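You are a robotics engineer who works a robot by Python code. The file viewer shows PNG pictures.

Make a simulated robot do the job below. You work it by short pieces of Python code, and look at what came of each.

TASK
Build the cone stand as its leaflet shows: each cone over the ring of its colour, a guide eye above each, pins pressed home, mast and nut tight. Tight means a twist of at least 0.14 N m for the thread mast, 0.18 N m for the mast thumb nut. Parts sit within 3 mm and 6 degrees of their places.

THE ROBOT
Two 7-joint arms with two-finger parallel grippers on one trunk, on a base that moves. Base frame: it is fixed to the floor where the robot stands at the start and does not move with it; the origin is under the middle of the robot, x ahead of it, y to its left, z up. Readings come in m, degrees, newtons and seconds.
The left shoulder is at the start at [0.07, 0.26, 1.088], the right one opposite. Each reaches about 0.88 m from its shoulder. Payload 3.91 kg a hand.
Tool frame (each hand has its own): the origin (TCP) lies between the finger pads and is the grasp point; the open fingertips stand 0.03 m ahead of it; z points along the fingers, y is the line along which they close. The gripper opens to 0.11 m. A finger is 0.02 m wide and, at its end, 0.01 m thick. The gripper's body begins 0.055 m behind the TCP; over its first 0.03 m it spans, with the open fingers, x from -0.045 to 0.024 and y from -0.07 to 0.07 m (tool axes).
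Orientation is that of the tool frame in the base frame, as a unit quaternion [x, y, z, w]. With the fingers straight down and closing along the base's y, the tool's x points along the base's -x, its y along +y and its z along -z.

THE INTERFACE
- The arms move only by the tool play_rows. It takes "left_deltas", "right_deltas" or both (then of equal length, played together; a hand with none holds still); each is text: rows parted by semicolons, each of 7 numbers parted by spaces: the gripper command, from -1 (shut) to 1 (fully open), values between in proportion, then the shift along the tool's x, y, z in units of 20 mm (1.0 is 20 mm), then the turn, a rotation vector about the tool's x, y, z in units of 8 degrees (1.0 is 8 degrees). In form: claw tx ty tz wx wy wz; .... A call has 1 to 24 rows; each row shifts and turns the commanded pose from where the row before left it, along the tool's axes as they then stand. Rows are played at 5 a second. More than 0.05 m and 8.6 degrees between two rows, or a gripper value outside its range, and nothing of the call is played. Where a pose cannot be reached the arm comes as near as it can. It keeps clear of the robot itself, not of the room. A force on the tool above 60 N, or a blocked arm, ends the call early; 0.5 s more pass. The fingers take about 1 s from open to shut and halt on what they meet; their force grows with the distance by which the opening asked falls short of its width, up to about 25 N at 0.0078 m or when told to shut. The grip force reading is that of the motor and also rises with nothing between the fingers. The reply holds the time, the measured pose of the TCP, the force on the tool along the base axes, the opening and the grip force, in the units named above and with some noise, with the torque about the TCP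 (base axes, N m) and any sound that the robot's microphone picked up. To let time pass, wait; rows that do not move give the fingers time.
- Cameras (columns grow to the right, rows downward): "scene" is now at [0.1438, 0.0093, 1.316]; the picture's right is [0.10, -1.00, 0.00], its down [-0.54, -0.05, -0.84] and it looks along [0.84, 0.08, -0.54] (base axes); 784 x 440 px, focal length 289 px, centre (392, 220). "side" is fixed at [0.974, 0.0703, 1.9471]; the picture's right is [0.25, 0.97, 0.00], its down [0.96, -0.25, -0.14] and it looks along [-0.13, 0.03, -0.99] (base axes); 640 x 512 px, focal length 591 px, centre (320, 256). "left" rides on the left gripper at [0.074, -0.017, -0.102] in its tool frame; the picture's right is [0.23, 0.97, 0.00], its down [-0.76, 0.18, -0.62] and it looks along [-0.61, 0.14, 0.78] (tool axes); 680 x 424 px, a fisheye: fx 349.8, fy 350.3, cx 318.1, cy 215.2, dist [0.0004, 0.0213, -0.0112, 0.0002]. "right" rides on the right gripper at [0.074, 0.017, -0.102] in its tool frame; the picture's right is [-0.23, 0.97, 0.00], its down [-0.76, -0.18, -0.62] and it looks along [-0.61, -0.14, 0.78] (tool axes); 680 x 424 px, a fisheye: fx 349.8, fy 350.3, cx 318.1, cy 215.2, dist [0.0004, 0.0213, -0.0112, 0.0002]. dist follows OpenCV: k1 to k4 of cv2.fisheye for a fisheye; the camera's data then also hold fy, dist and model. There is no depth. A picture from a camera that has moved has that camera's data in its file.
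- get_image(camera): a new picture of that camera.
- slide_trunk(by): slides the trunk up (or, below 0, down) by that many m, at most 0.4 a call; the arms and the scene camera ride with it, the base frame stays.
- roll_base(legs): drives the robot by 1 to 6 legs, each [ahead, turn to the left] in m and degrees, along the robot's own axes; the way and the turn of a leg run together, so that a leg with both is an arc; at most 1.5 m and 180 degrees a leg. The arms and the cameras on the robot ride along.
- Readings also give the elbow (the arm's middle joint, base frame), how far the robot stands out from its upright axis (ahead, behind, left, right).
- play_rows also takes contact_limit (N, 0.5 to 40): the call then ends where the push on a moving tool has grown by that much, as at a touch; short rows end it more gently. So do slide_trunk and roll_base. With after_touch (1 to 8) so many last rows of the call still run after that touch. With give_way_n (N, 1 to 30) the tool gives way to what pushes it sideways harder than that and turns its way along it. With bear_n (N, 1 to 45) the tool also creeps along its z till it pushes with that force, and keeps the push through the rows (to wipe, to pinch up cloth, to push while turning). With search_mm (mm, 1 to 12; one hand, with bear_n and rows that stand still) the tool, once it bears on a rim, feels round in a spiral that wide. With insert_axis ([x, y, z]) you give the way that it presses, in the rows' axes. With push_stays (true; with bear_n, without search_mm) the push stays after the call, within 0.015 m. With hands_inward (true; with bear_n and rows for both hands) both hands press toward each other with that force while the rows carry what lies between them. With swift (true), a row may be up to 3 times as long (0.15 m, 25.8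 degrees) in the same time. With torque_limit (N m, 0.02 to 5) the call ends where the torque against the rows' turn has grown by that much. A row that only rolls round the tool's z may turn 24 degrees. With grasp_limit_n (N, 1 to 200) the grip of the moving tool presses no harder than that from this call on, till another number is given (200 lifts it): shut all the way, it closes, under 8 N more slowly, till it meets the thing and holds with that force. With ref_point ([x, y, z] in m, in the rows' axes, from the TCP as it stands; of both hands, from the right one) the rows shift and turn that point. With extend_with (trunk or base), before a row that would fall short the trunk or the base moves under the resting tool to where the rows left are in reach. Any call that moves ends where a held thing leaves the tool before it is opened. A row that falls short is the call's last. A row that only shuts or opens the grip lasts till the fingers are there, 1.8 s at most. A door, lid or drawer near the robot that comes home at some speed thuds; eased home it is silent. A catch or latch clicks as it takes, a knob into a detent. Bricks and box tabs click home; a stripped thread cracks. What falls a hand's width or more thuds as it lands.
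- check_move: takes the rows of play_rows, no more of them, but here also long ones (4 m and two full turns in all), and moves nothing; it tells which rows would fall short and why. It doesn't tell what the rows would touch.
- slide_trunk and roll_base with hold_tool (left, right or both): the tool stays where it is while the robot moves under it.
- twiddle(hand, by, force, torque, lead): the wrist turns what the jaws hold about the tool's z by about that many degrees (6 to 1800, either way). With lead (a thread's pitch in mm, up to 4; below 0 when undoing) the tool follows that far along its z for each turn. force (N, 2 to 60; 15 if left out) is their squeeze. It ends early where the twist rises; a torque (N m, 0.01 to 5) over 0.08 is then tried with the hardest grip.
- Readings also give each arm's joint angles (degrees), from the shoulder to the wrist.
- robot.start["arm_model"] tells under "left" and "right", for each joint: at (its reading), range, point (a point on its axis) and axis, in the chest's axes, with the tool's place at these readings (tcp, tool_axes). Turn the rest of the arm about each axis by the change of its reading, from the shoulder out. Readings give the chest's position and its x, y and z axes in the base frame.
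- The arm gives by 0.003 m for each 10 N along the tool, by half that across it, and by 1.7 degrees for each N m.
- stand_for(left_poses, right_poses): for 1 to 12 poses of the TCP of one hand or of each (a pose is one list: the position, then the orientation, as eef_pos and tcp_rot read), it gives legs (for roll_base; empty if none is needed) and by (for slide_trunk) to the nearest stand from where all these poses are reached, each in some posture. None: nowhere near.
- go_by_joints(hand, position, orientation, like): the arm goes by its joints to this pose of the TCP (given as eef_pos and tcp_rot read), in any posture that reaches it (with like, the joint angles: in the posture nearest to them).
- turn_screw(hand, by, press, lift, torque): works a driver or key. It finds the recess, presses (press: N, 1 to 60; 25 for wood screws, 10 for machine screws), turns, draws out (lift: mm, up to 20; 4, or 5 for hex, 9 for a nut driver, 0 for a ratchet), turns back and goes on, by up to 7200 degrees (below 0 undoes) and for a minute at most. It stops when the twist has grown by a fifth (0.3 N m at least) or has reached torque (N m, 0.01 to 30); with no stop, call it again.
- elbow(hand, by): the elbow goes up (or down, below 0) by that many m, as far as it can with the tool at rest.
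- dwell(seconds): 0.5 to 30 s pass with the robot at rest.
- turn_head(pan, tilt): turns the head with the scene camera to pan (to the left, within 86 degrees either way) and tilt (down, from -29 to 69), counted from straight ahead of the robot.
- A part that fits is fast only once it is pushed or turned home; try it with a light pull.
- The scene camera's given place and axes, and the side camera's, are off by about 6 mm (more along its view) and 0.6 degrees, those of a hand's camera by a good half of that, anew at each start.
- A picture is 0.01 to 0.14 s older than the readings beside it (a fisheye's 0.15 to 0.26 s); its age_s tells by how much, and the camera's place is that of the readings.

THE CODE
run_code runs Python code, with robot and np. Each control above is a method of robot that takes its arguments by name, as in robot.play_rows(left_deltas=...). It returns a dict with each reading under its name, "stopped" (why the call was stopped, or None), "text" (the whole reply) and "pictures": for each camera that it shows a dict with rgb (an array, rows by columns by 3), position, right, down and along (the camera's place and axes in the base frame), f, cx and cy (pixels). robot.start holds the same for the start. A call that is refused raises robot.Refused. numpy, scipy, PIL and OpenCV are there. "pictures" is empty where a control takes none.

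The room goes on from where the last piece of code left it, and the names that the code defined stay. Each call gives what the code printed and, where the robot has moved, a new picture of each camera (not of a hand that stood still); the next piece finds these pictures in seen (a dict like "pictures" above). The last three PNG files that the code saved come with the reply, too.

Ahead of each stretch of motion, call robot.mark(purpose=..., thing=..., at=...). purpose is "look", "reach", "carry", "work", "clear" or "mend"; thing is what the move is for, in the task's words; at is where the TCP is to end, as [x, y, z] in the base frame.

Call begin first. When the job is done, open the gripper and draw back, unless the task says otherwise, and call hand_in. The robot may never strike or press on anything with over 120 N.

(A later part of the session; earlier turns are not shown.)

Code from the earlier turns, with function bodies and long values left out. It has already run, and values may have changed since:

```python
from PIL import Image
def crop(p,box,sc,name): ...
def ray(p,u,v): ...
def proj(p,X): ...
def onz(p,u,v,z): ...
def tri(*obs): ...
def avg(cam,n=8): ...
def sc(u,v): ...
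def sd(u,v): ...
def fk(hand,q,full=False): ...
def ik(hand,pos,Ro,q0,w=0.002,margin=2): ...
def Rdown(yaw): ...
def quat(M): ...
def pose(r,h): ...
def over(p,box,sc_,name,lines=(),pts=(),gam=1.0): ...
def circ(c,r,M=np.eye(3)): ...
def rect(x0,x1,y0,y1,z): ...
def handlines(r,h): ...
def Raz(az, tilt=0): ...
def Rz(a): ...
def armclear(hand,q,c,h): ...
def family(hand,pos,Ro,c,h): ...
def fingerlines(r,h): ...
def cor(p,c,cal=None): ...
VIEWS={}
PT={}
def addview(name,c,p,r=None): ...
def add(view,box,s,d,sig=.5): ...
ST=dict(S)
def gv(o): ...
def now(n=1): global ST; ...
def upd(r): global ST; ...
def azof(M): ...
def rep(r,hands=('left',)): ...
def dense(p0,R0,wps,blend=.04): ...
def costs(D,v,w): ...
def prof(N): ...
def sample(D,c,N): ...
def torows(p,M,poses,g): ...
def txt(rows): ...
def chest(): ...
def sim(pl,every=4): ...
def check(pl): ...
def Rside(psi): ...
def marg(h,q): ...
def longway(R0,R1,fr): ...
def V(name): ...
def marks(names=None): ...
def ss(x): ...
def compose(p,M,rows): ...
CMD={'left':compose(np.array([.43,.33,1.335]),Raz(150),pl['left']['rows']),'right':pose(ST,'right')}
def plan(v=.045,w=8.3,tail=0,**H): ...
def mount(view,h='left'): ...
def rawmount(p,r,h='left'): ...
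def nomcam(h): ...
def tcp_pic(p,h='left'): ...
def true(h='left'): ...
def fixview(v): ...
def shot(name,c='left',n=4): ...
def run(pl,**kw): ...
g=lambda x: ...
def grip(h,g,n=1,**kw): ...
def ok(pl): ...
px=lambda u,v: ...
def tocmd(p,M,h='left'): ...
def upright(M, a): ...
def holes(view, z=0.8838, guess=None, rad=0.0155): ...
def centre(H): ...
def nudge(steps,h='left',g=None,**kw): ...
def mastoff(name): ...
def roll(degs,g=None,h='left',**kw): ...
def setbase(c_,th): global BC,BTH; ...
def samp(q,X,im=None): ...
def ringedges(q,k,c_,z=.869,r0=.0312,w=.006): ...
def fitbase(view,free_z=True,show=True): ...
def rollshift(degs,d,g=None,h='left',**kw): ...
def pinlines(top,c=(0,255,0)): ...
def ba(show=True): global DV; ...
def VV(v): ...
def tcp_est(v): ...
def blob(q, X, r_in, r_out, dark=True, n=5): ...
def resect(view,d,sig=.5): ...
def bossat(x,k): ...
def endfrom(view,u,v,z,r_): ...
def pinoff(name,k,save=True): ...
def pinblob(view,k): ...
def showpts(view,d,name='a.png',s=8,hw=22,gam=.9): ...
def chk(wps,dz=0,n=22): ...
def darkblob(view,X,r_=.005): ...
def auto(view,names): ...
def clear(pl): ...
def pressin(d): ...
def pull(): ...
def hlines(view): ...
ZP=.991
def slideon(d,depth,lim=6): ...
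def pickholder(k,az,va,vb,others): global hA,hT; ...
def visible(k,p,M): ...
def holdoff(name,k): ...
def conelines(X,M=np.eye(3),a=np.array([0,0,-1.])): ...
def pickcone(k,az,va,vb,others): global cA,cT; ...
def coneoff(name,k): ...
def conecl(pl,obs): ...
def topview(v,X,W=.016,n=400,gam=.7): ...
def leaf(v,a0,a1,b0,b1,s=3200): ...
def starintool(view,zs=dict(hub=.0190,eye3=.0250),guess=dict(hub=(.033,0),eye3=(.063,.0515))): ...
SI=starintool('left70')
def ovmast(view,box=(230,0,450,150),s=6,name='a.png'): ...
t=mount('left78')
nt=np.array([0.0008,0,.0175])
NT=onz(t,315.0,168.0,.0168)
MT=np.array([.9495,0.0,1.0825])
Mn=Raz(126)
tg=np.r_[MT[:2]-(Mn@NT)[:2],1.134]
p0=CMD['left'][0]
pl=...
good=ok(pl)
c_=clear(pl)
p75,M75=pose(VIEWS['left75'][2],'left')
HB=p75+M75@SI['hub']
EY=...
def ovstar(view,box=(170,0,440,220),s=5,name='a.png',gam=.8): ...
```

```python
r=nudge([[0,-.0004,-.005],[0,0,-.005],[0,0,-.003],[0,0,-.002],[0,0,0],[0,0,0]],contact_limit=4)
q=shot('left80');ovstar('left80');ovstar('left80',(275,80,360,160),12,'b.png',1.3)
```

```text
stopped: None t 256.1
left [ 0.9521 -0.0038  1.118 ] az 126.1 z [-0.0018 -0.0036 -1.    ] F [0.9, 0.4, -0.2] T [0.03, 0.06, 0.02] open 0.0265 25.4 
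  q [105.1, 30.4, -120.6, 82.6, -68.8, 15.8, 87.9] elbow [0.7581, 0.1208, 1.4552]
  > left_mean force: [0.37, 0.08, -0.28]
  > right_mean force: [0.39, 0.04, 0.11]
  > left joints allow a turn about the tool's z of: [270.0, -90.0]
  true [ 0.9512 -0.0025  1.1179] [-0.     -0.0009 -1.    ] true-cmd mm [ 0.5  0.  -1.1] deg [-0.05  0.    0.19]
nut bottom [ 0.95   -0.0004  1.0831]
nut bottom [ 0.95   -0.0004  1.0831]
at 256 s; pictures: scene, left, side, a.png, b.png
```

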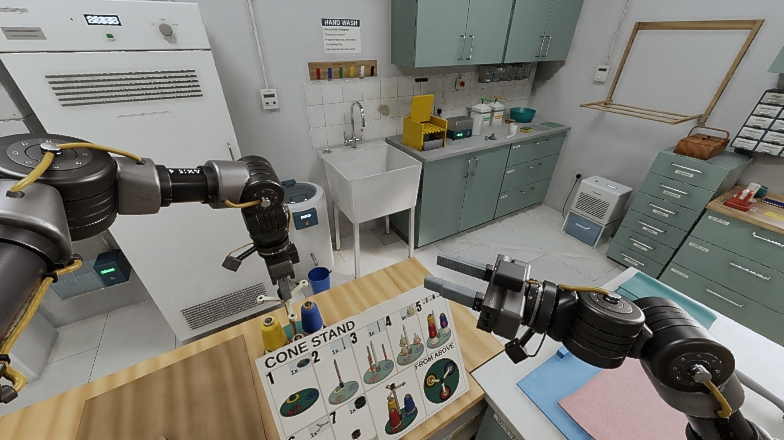

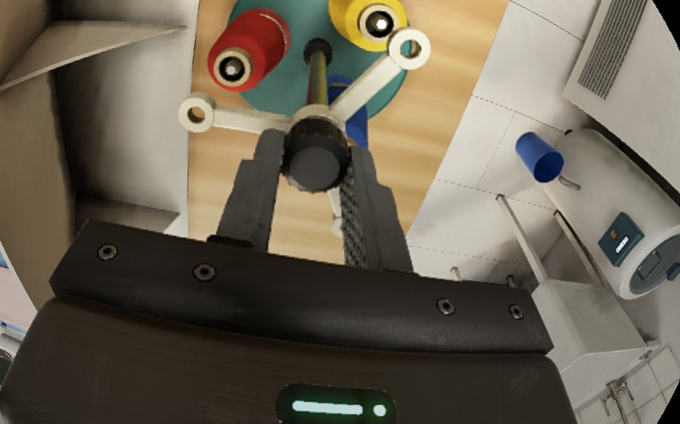

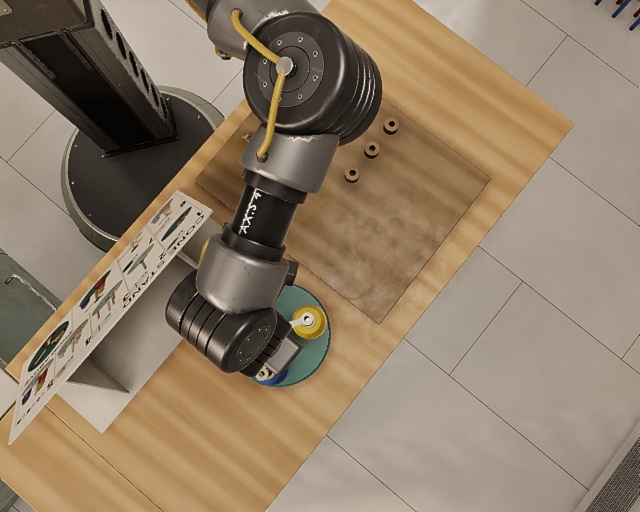

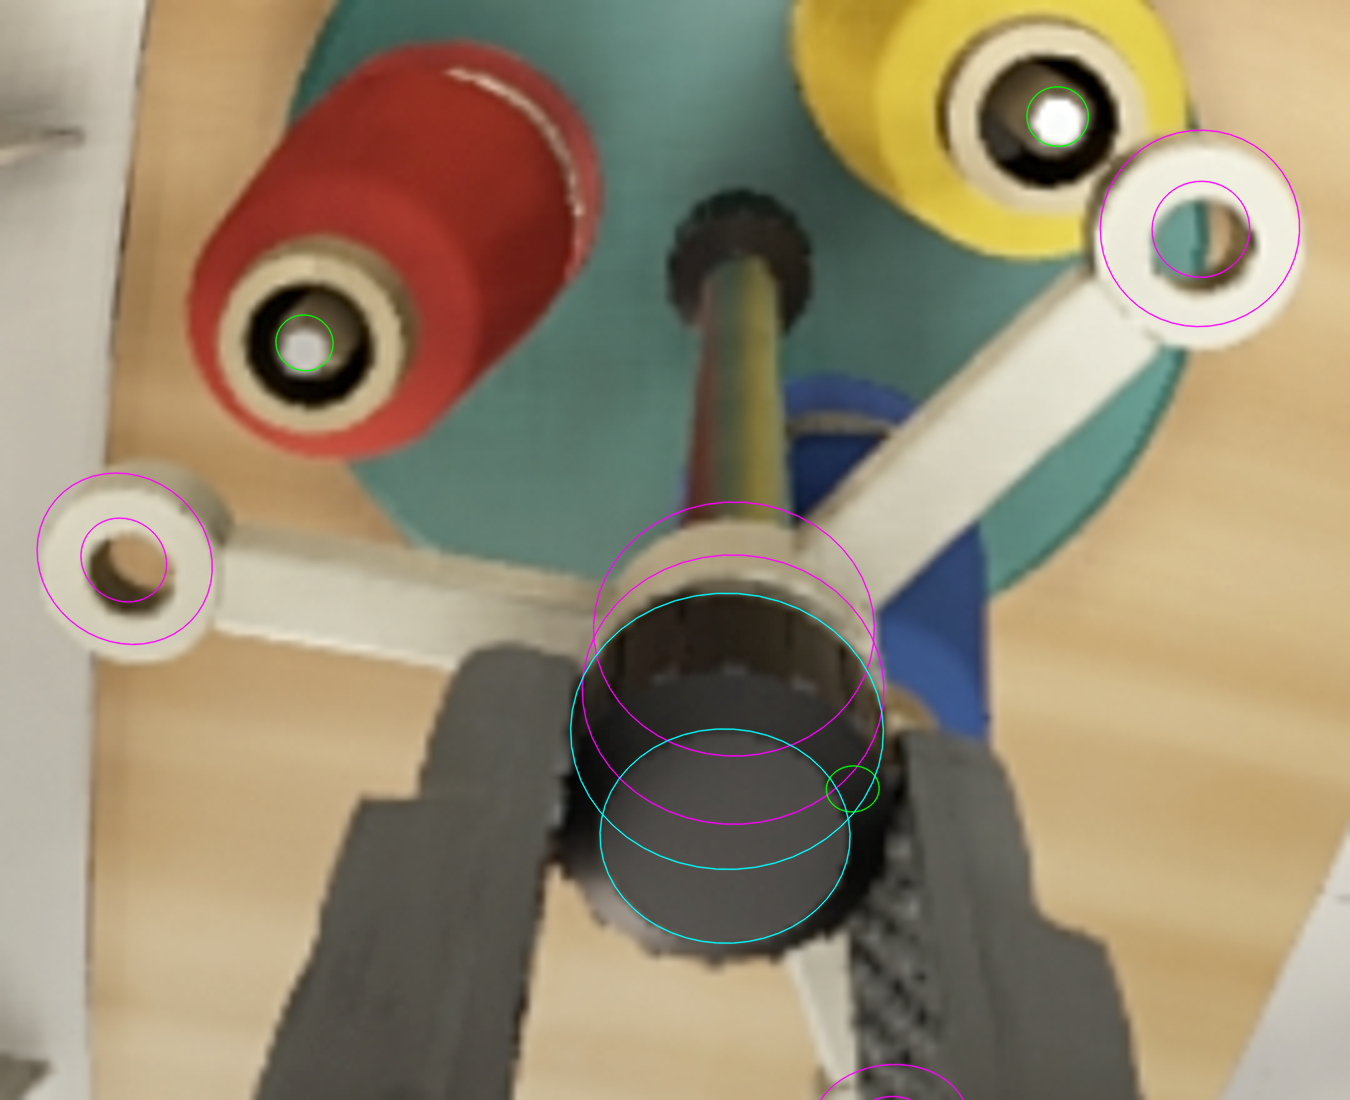

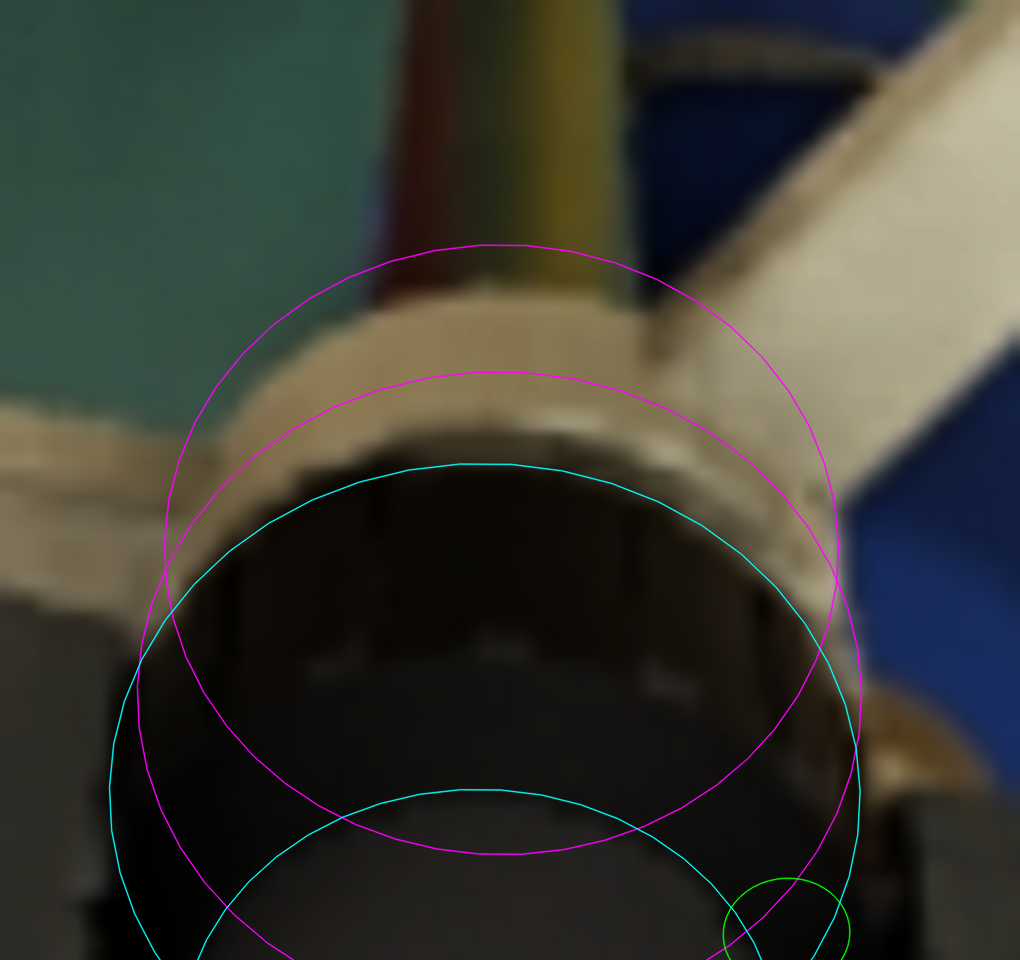

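```python
r=nudge([[.0005,0,-.001]]+[[0,0,-.0015]]*6,contact_limit=4)
q=shot('left81');ovstar('left81');ovstar('left81',(275,80,360,160),12,'b.png',1.0)
q=shot('scene81','scene');over(q,(245,260,325,330),14,'c.png',gam=.8)
```

```text
stopped: stopped in row 6 (left hand): the force on the tool changed by as much as was asked; the commanded pose now lies on the row's line, as far along as the tool got t 257.8
left [ 0.9519 -0.0024  1.1138] az 126.2 z [ 0.0018 -0.0009 -1.    ] F [1.5, 3.1, 0.3] T [0.05, -0.02, -0.01] open 0.0265 24.9 
  q [104.7, 30.4, -120.5, 82.6, -68.7, 15.4, 87.9] elbow [0.7564, 0.1218, 1.4515]
  > left joints allow a turn about the tool's z of: [270.0, -90.0]
  > stopped in row 6 (left hand): the force on the tool changed by as much as was asked; the commanded pose now lies on the row's line, as far along as the tool got
  true [ 0.9512 -0.0018  1.1148] [ 0.0025  0.0003 -1.    ] true-cmd mm [-0.   0.8  5.8] deg [ 0.02 -0.14  0.09]
nut bottom [0.9501 0.0004 1.08  ]
nut bottom [0.9501 0.0004 1.08  ]
at 258 s; pictures: scene, right, left, side, a.png, b.png, c.png
```

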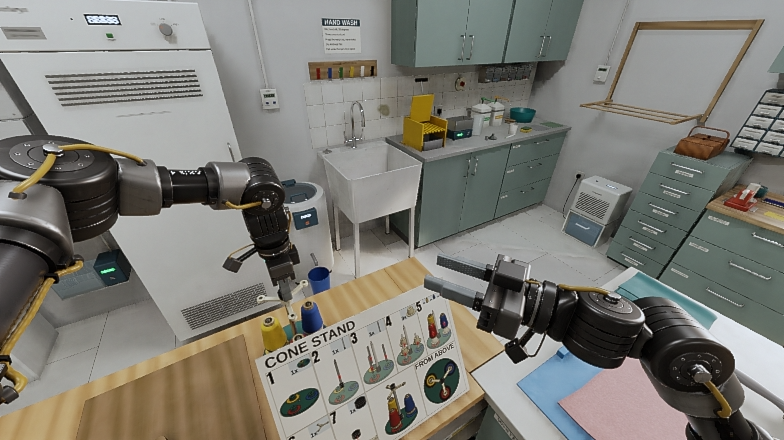

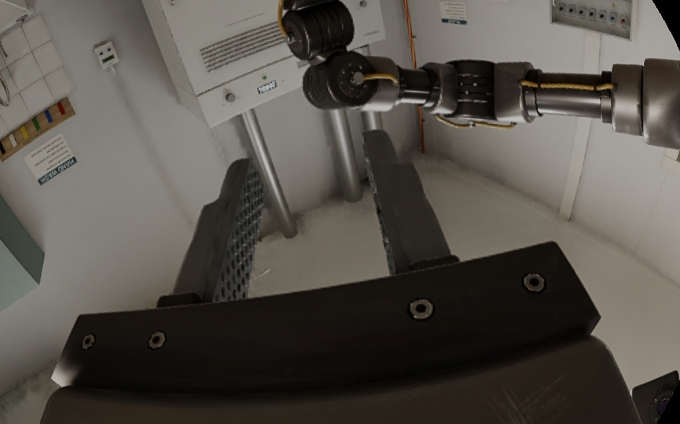

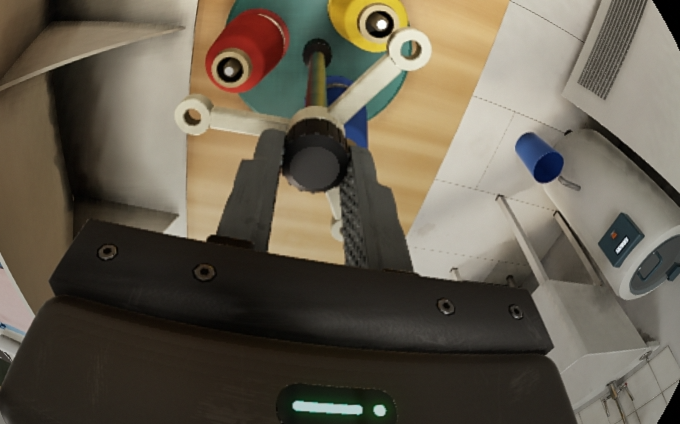

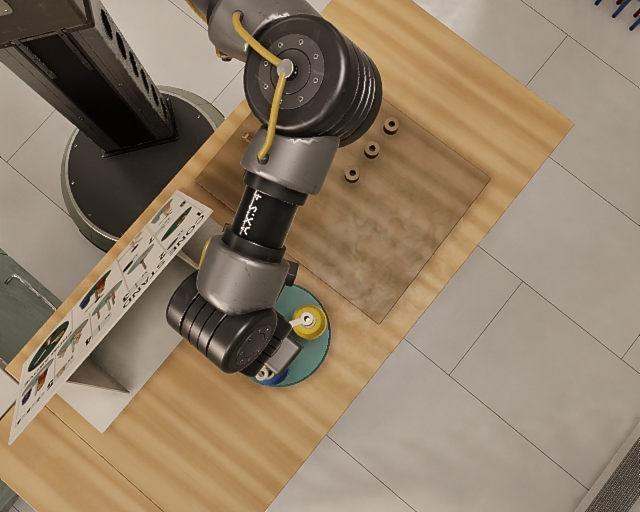

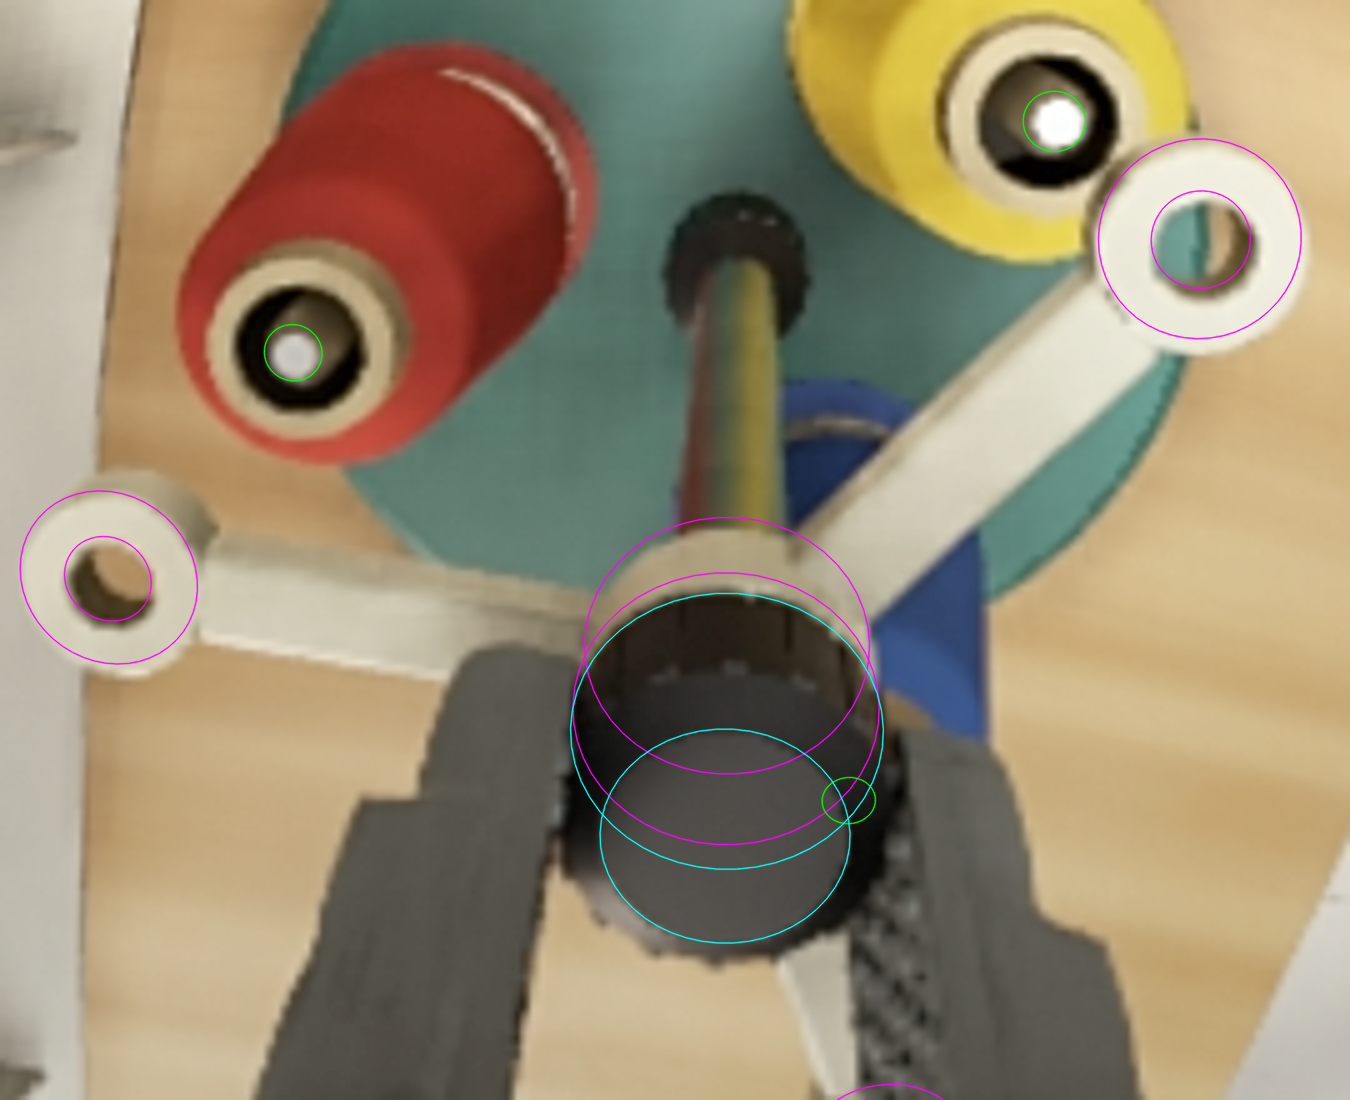

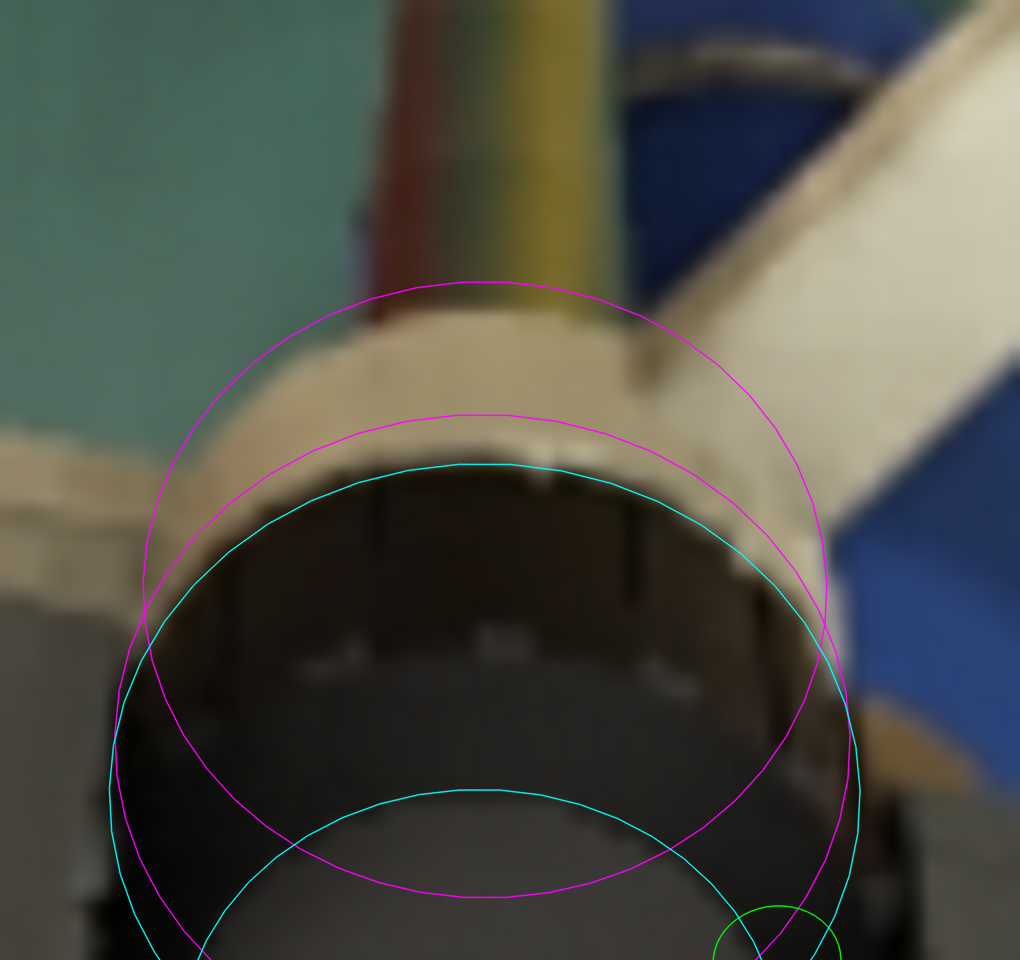

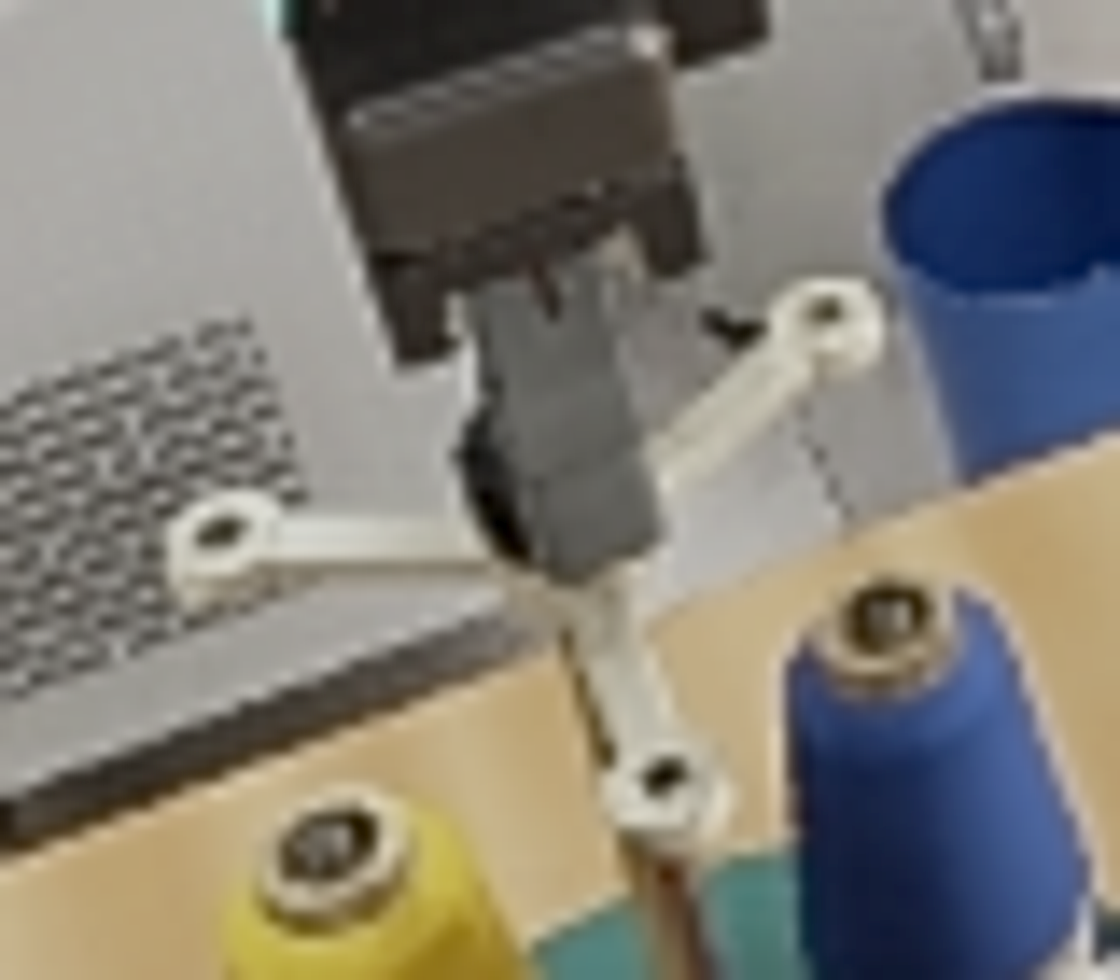

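```python
robot.mark(purpose='work',thing='mast thumb nut',at=[.9505,0.0,1.111])
r=rollshift([8,16,22,22,22,22,22,22,16,8,0,0],[.0003,.0006,0],bear_n=4,torque_limit=.12,ref_point=[float(NT[0]),0,0])
print(r['text'][-600:])
q=shot('left82');ovstar('left82',(150,0,490,260),4)
q=shot('scene82','scene');over(q,(245,260,325,330),14,'c.png',gam=.8)
```

```text
stopped: None t 260.4
left [0.9482 0.002  1.1136] az -54.4 z [ 0. -0. -1.] F [0.1, 3.9, 3.5] T [0.21, -0.1, 0.01] open 0.0265 25.4 
  q [115.2, 23.8, -145.7, 87.6, -45.8, 24.7, -82.0] elbow [0.7574, 0.0914, 1.5083]
  > left_mean force: [-0.49, 4.13, 3.91]
  > right_mean force: [0.19, 0.39, 0.54]
  > left joints allow a turn about the tool's z of: [90.0, -270.0]
  true [0.9482 0.0026 1.1146] [ 0.0007 -0.0011 -1.    ] true-cmd mm [-3.3  3.8 -0.2] deg [-0.08  0.1  -0.35]
wrist_force: [-0.2, -0.5, 0.7]
right_mean force: [0.19, 0.39, 0.54]
right_torque: [0.01, 0.0, -0.05]
right_opening: 0.0453
right_grip_force: 0.1
right_joint angles: [37.8, 30.1, -24.1, 134.2, -48.0, -14.6, 77.0]
right_elbow: [0.6503, -0.7451, 1.1338]
left joints allow a turn about the tool's z of: [90.0, -270.0]
trunk travel left (down, up): [-0.891, 0.049]
robot x, y, heading: [0.3538, -0.3078, -0.2]
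stands out: [0.674, 0.284, 0.479, 0.515]
chest position: [0.3556, -0.3051, 1.3814]
chest axes: [[1.0, -0.0026, 0.0001], [0.0026, 1.0, -0.0007], [-0.0001, 0.0007, 1.0]]
head pan, tilt: [5.7, 32.9]
nut bottom [0.9494 0.0004 1.0798]
at 260 s; pictures: scene, left, side, a.png, c.png
```

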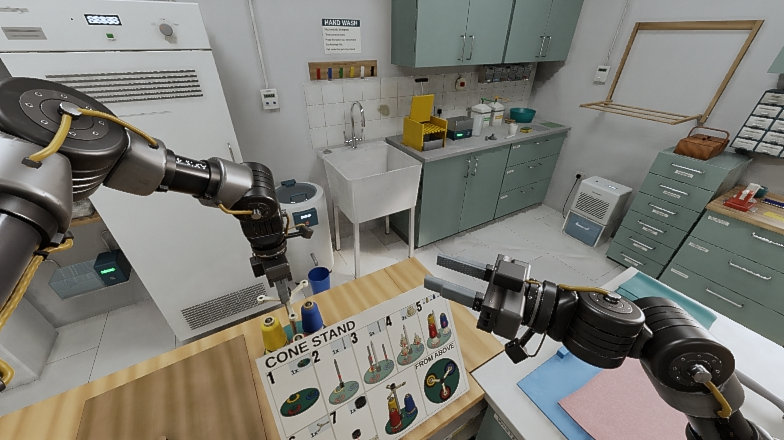

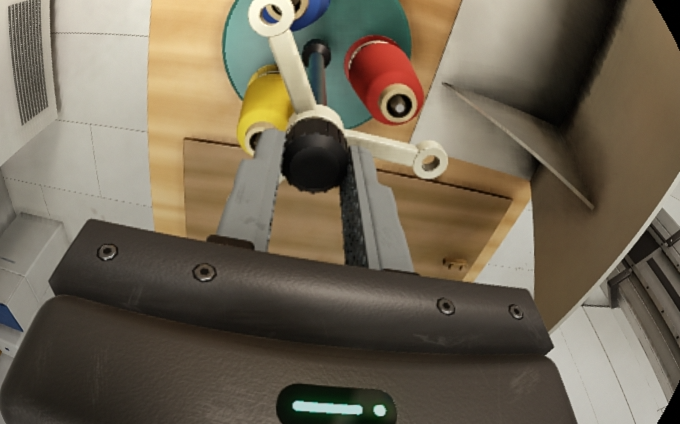

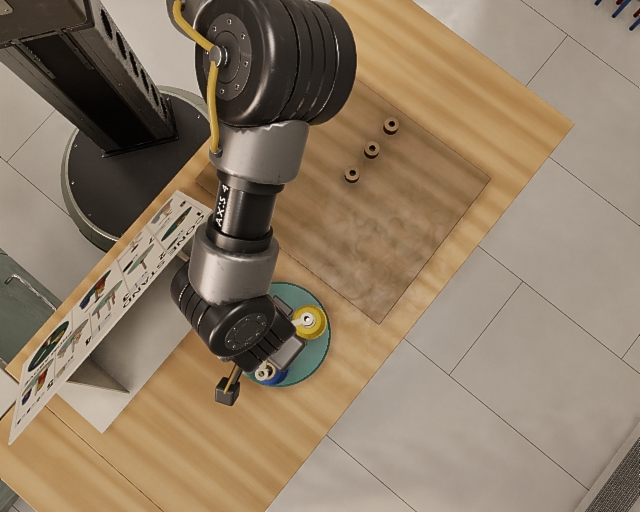

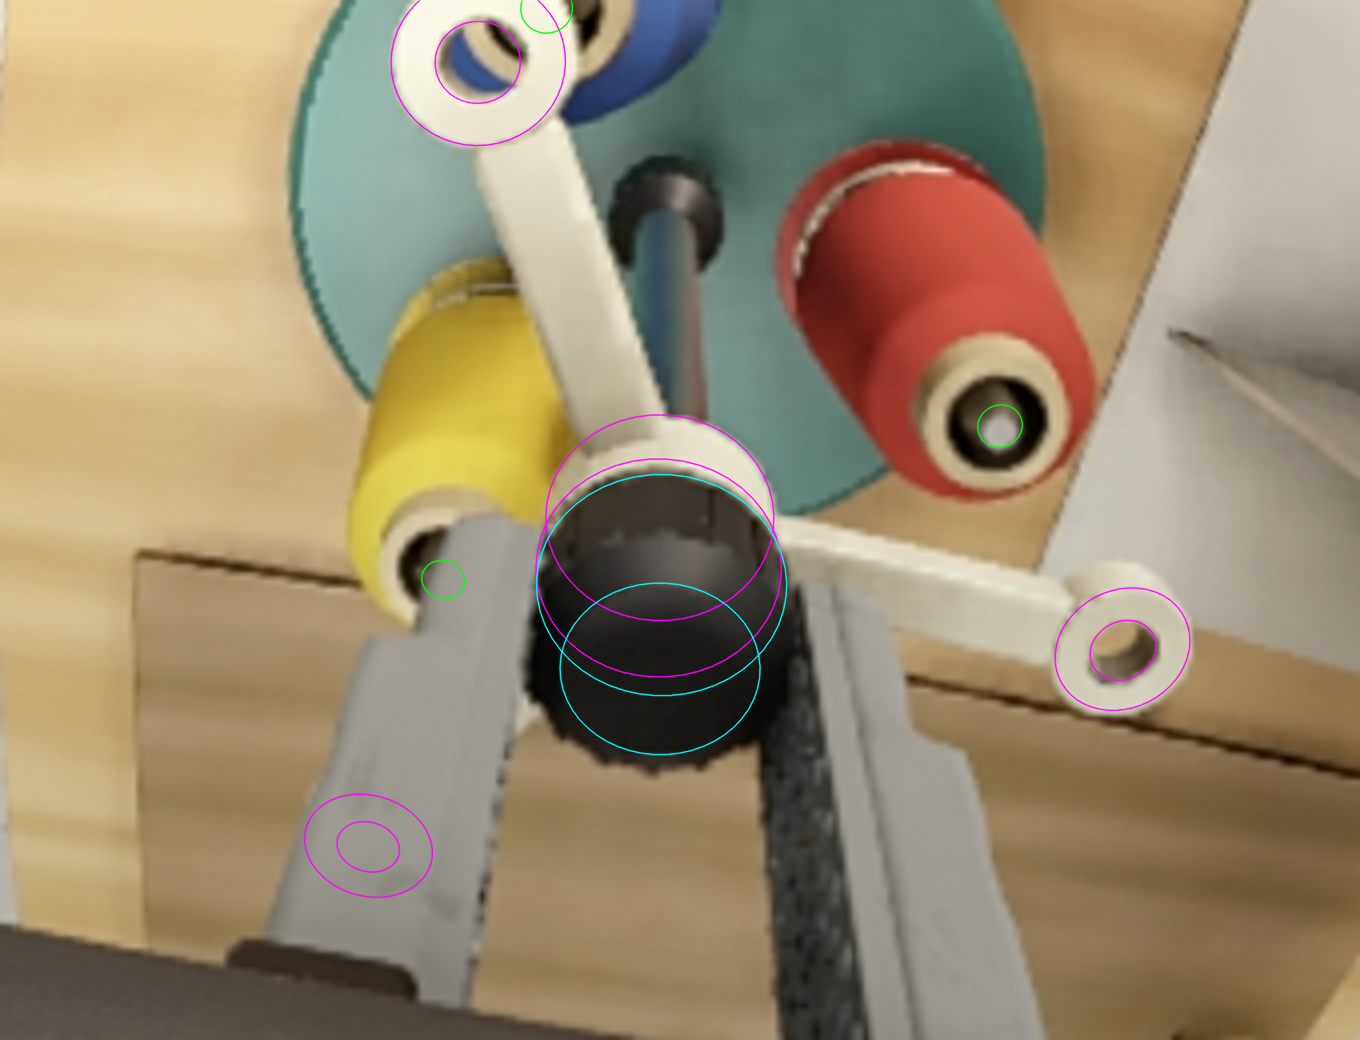

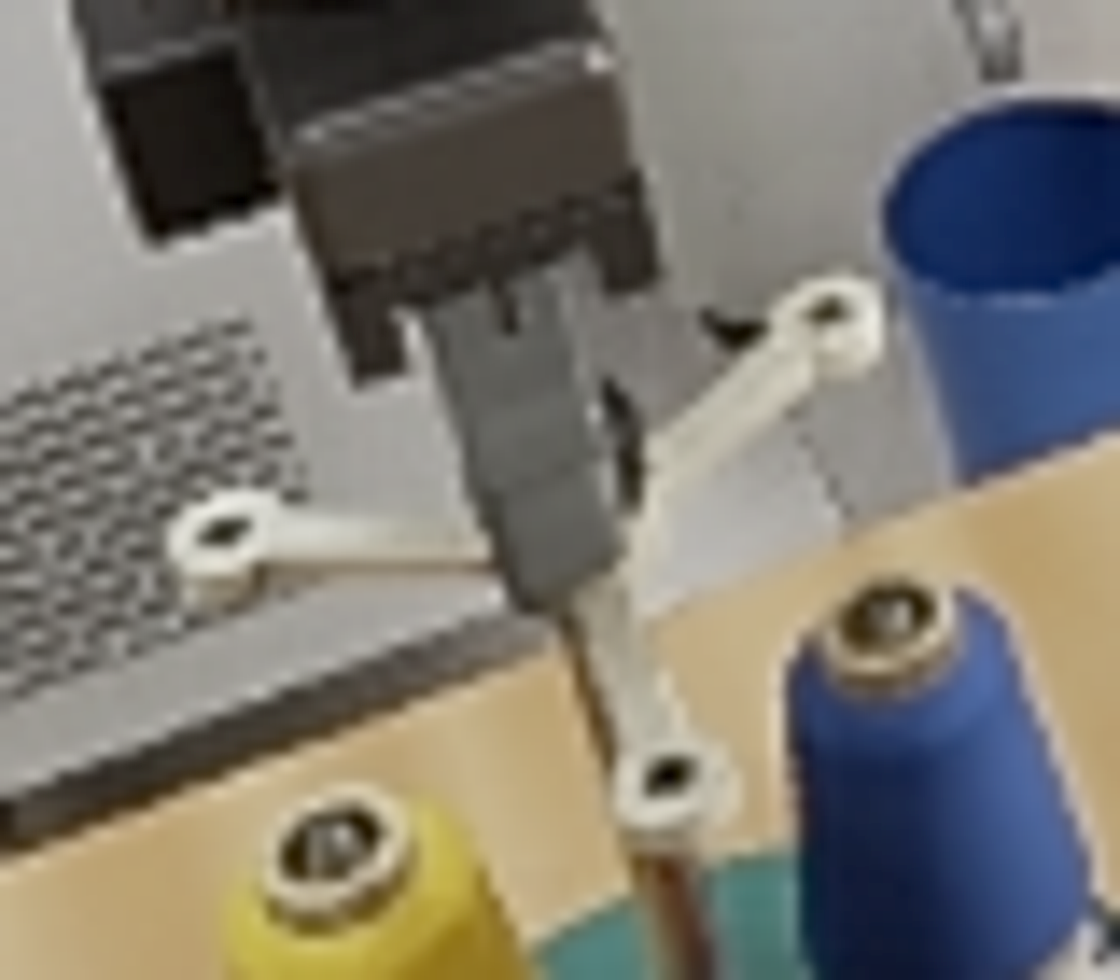

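```python
r=grip('left',gv(.037),1)
pt,Mt=true();print(pt,pose(ST,'left')[0])
d_=np.array([.9499,.0002,1.1148])-pt;d_=np.clip(d_,-.003,.003);print(d_)
r=rollshift([-12,-22,-23,-23,-23,-22,-10,0,0],d_)
q=shot('left83');ovstar('left83',(150,0,490,260),4)
t=mount('left83');nt=np.array([0,0,.0172])
over(t,(265,105,365,205),11,'b.png',[(circ(nt,.0101),(255,0,255)),(circ(nt+[0,0,.003],.014),(0,255,255)),(circ(nt+[0,0,.018],.014),(0,255,0))],gam=.6)
```

```text
stopped: None t 262.1
left [0.9485 0.0021 1.1134] az -54.7 z [ 0.0009  0.0018 -1.    ] F [0.4, -0.3, -0.3] T [0.0, -0.02, 0.03] open 0.0368 0.1 
  q [115.3, 23.9, -145.8, 87.7, -45.7, 24.5, -82.4] elbow [0.7591, 0.089, 1.5088]
  > left_mean force: [0.04, 0.47, 0.59]
  > right_mean force: [0.01, -0.04, 0.0]
  > left joints allow a turn about the tool's z of: [90.0, -270.0]
[0.9473 0.0023 1.1134] [0.9485 0.0021 1.1134]
[ 0.0026 -0.0021  0.0014]
Traceback (most recent call last):
  File "code103", line 4, in <module>
    r=rollshift([-12,-22,-23,-23,-23,-22,-10,0,0],d_)
  File "code33", line 5, in rollshift
    return run({h:dict(rows=[np.array(x) for x in rows])},**kw)
  File "code18", line 21, in run
    r=upd(robot.play_rows(**{h+'_deltas':txt(pl[h]['rows'][a:b]) for h in pl},**kw))
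          ~~~~~~~~~~~~~~~^^^^^^^^^^^^^^^^^^^^^^^^^^^^^^^^^^^^^^^^^^^^^^^^^^^^^^^^^^
Refused: row 1 steps farther than a row can; nothing moved
at 262 s; pictures: scene, right, left, side
```

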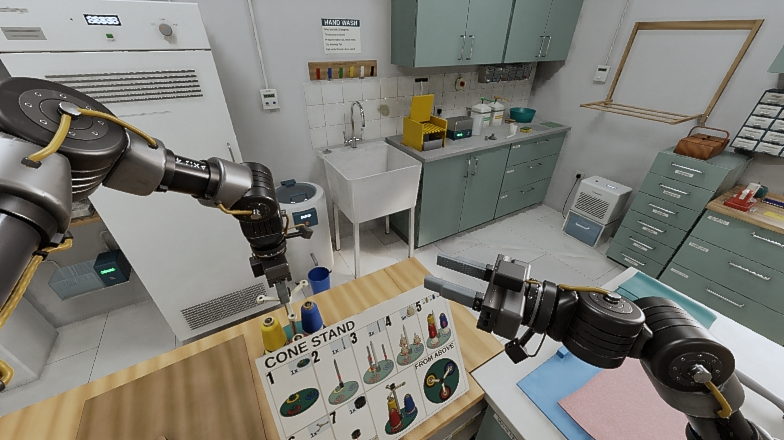

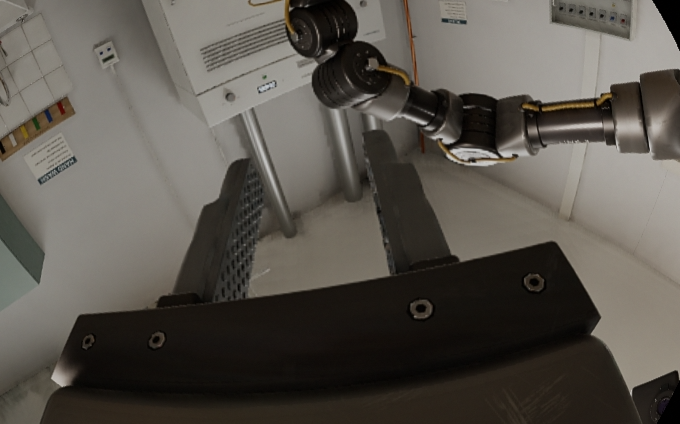

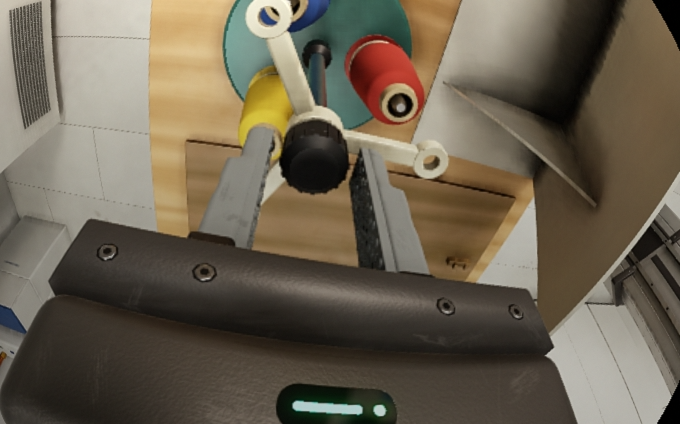

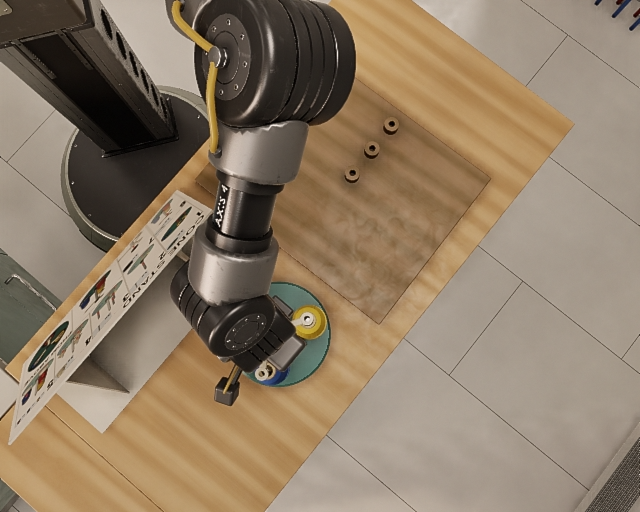

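```python
r=rollshift([-8,-20,-23,-23,-23,-22,-11,0,0],[.0018,-.0014,.001])
q=shot('left83');ovstar('left83',(150,0,490,260),4)
t=mount('left83');nt=np.array([0,0,.0172])
over(t,(265,105,365,205),11,'b.png',[(circ(nt,.0101),(255,0,255)),(circ(nt+[0,0,.003],.014),(0,255,255)),(circ(nt+[0,0,.018],.014),(0,255,0))],gam=.6)
```

```text
stopped: None t 263.9
left [ 0.9507 -0.0014  1.113 ] az 76.1 z [ 0.0005 -0.0072 -1.    ] F [-0.2, -0.2, 0.4] T [0.02, 0.01, 0.0] open 0.0368 0.0 
  q [101.7, 32.0, -114.3, 81.5, -73.3, 12.7, 35.6] elbow [0.7582, 0.1301, 1.4359]
  > left_mean force: [-0.21, 0.05, 0.3]
  > right_mean force: [0.14, -0.38, 0.07]
  > left joints allow a turn about the tool's z of: [220.0, -140.0]
  true [ 0.9511 -0.0005  1.1136] [-0.0014 -0.005  -1.    ] true-cmd mm [ 1.1 -1.7 -2. ] deg [-0.22  0.12  0.5 ]
nut bottom [0.9519 0.0016 1.0788]
at 264 s; pictures: scene, left, side, a.png, b.png
```

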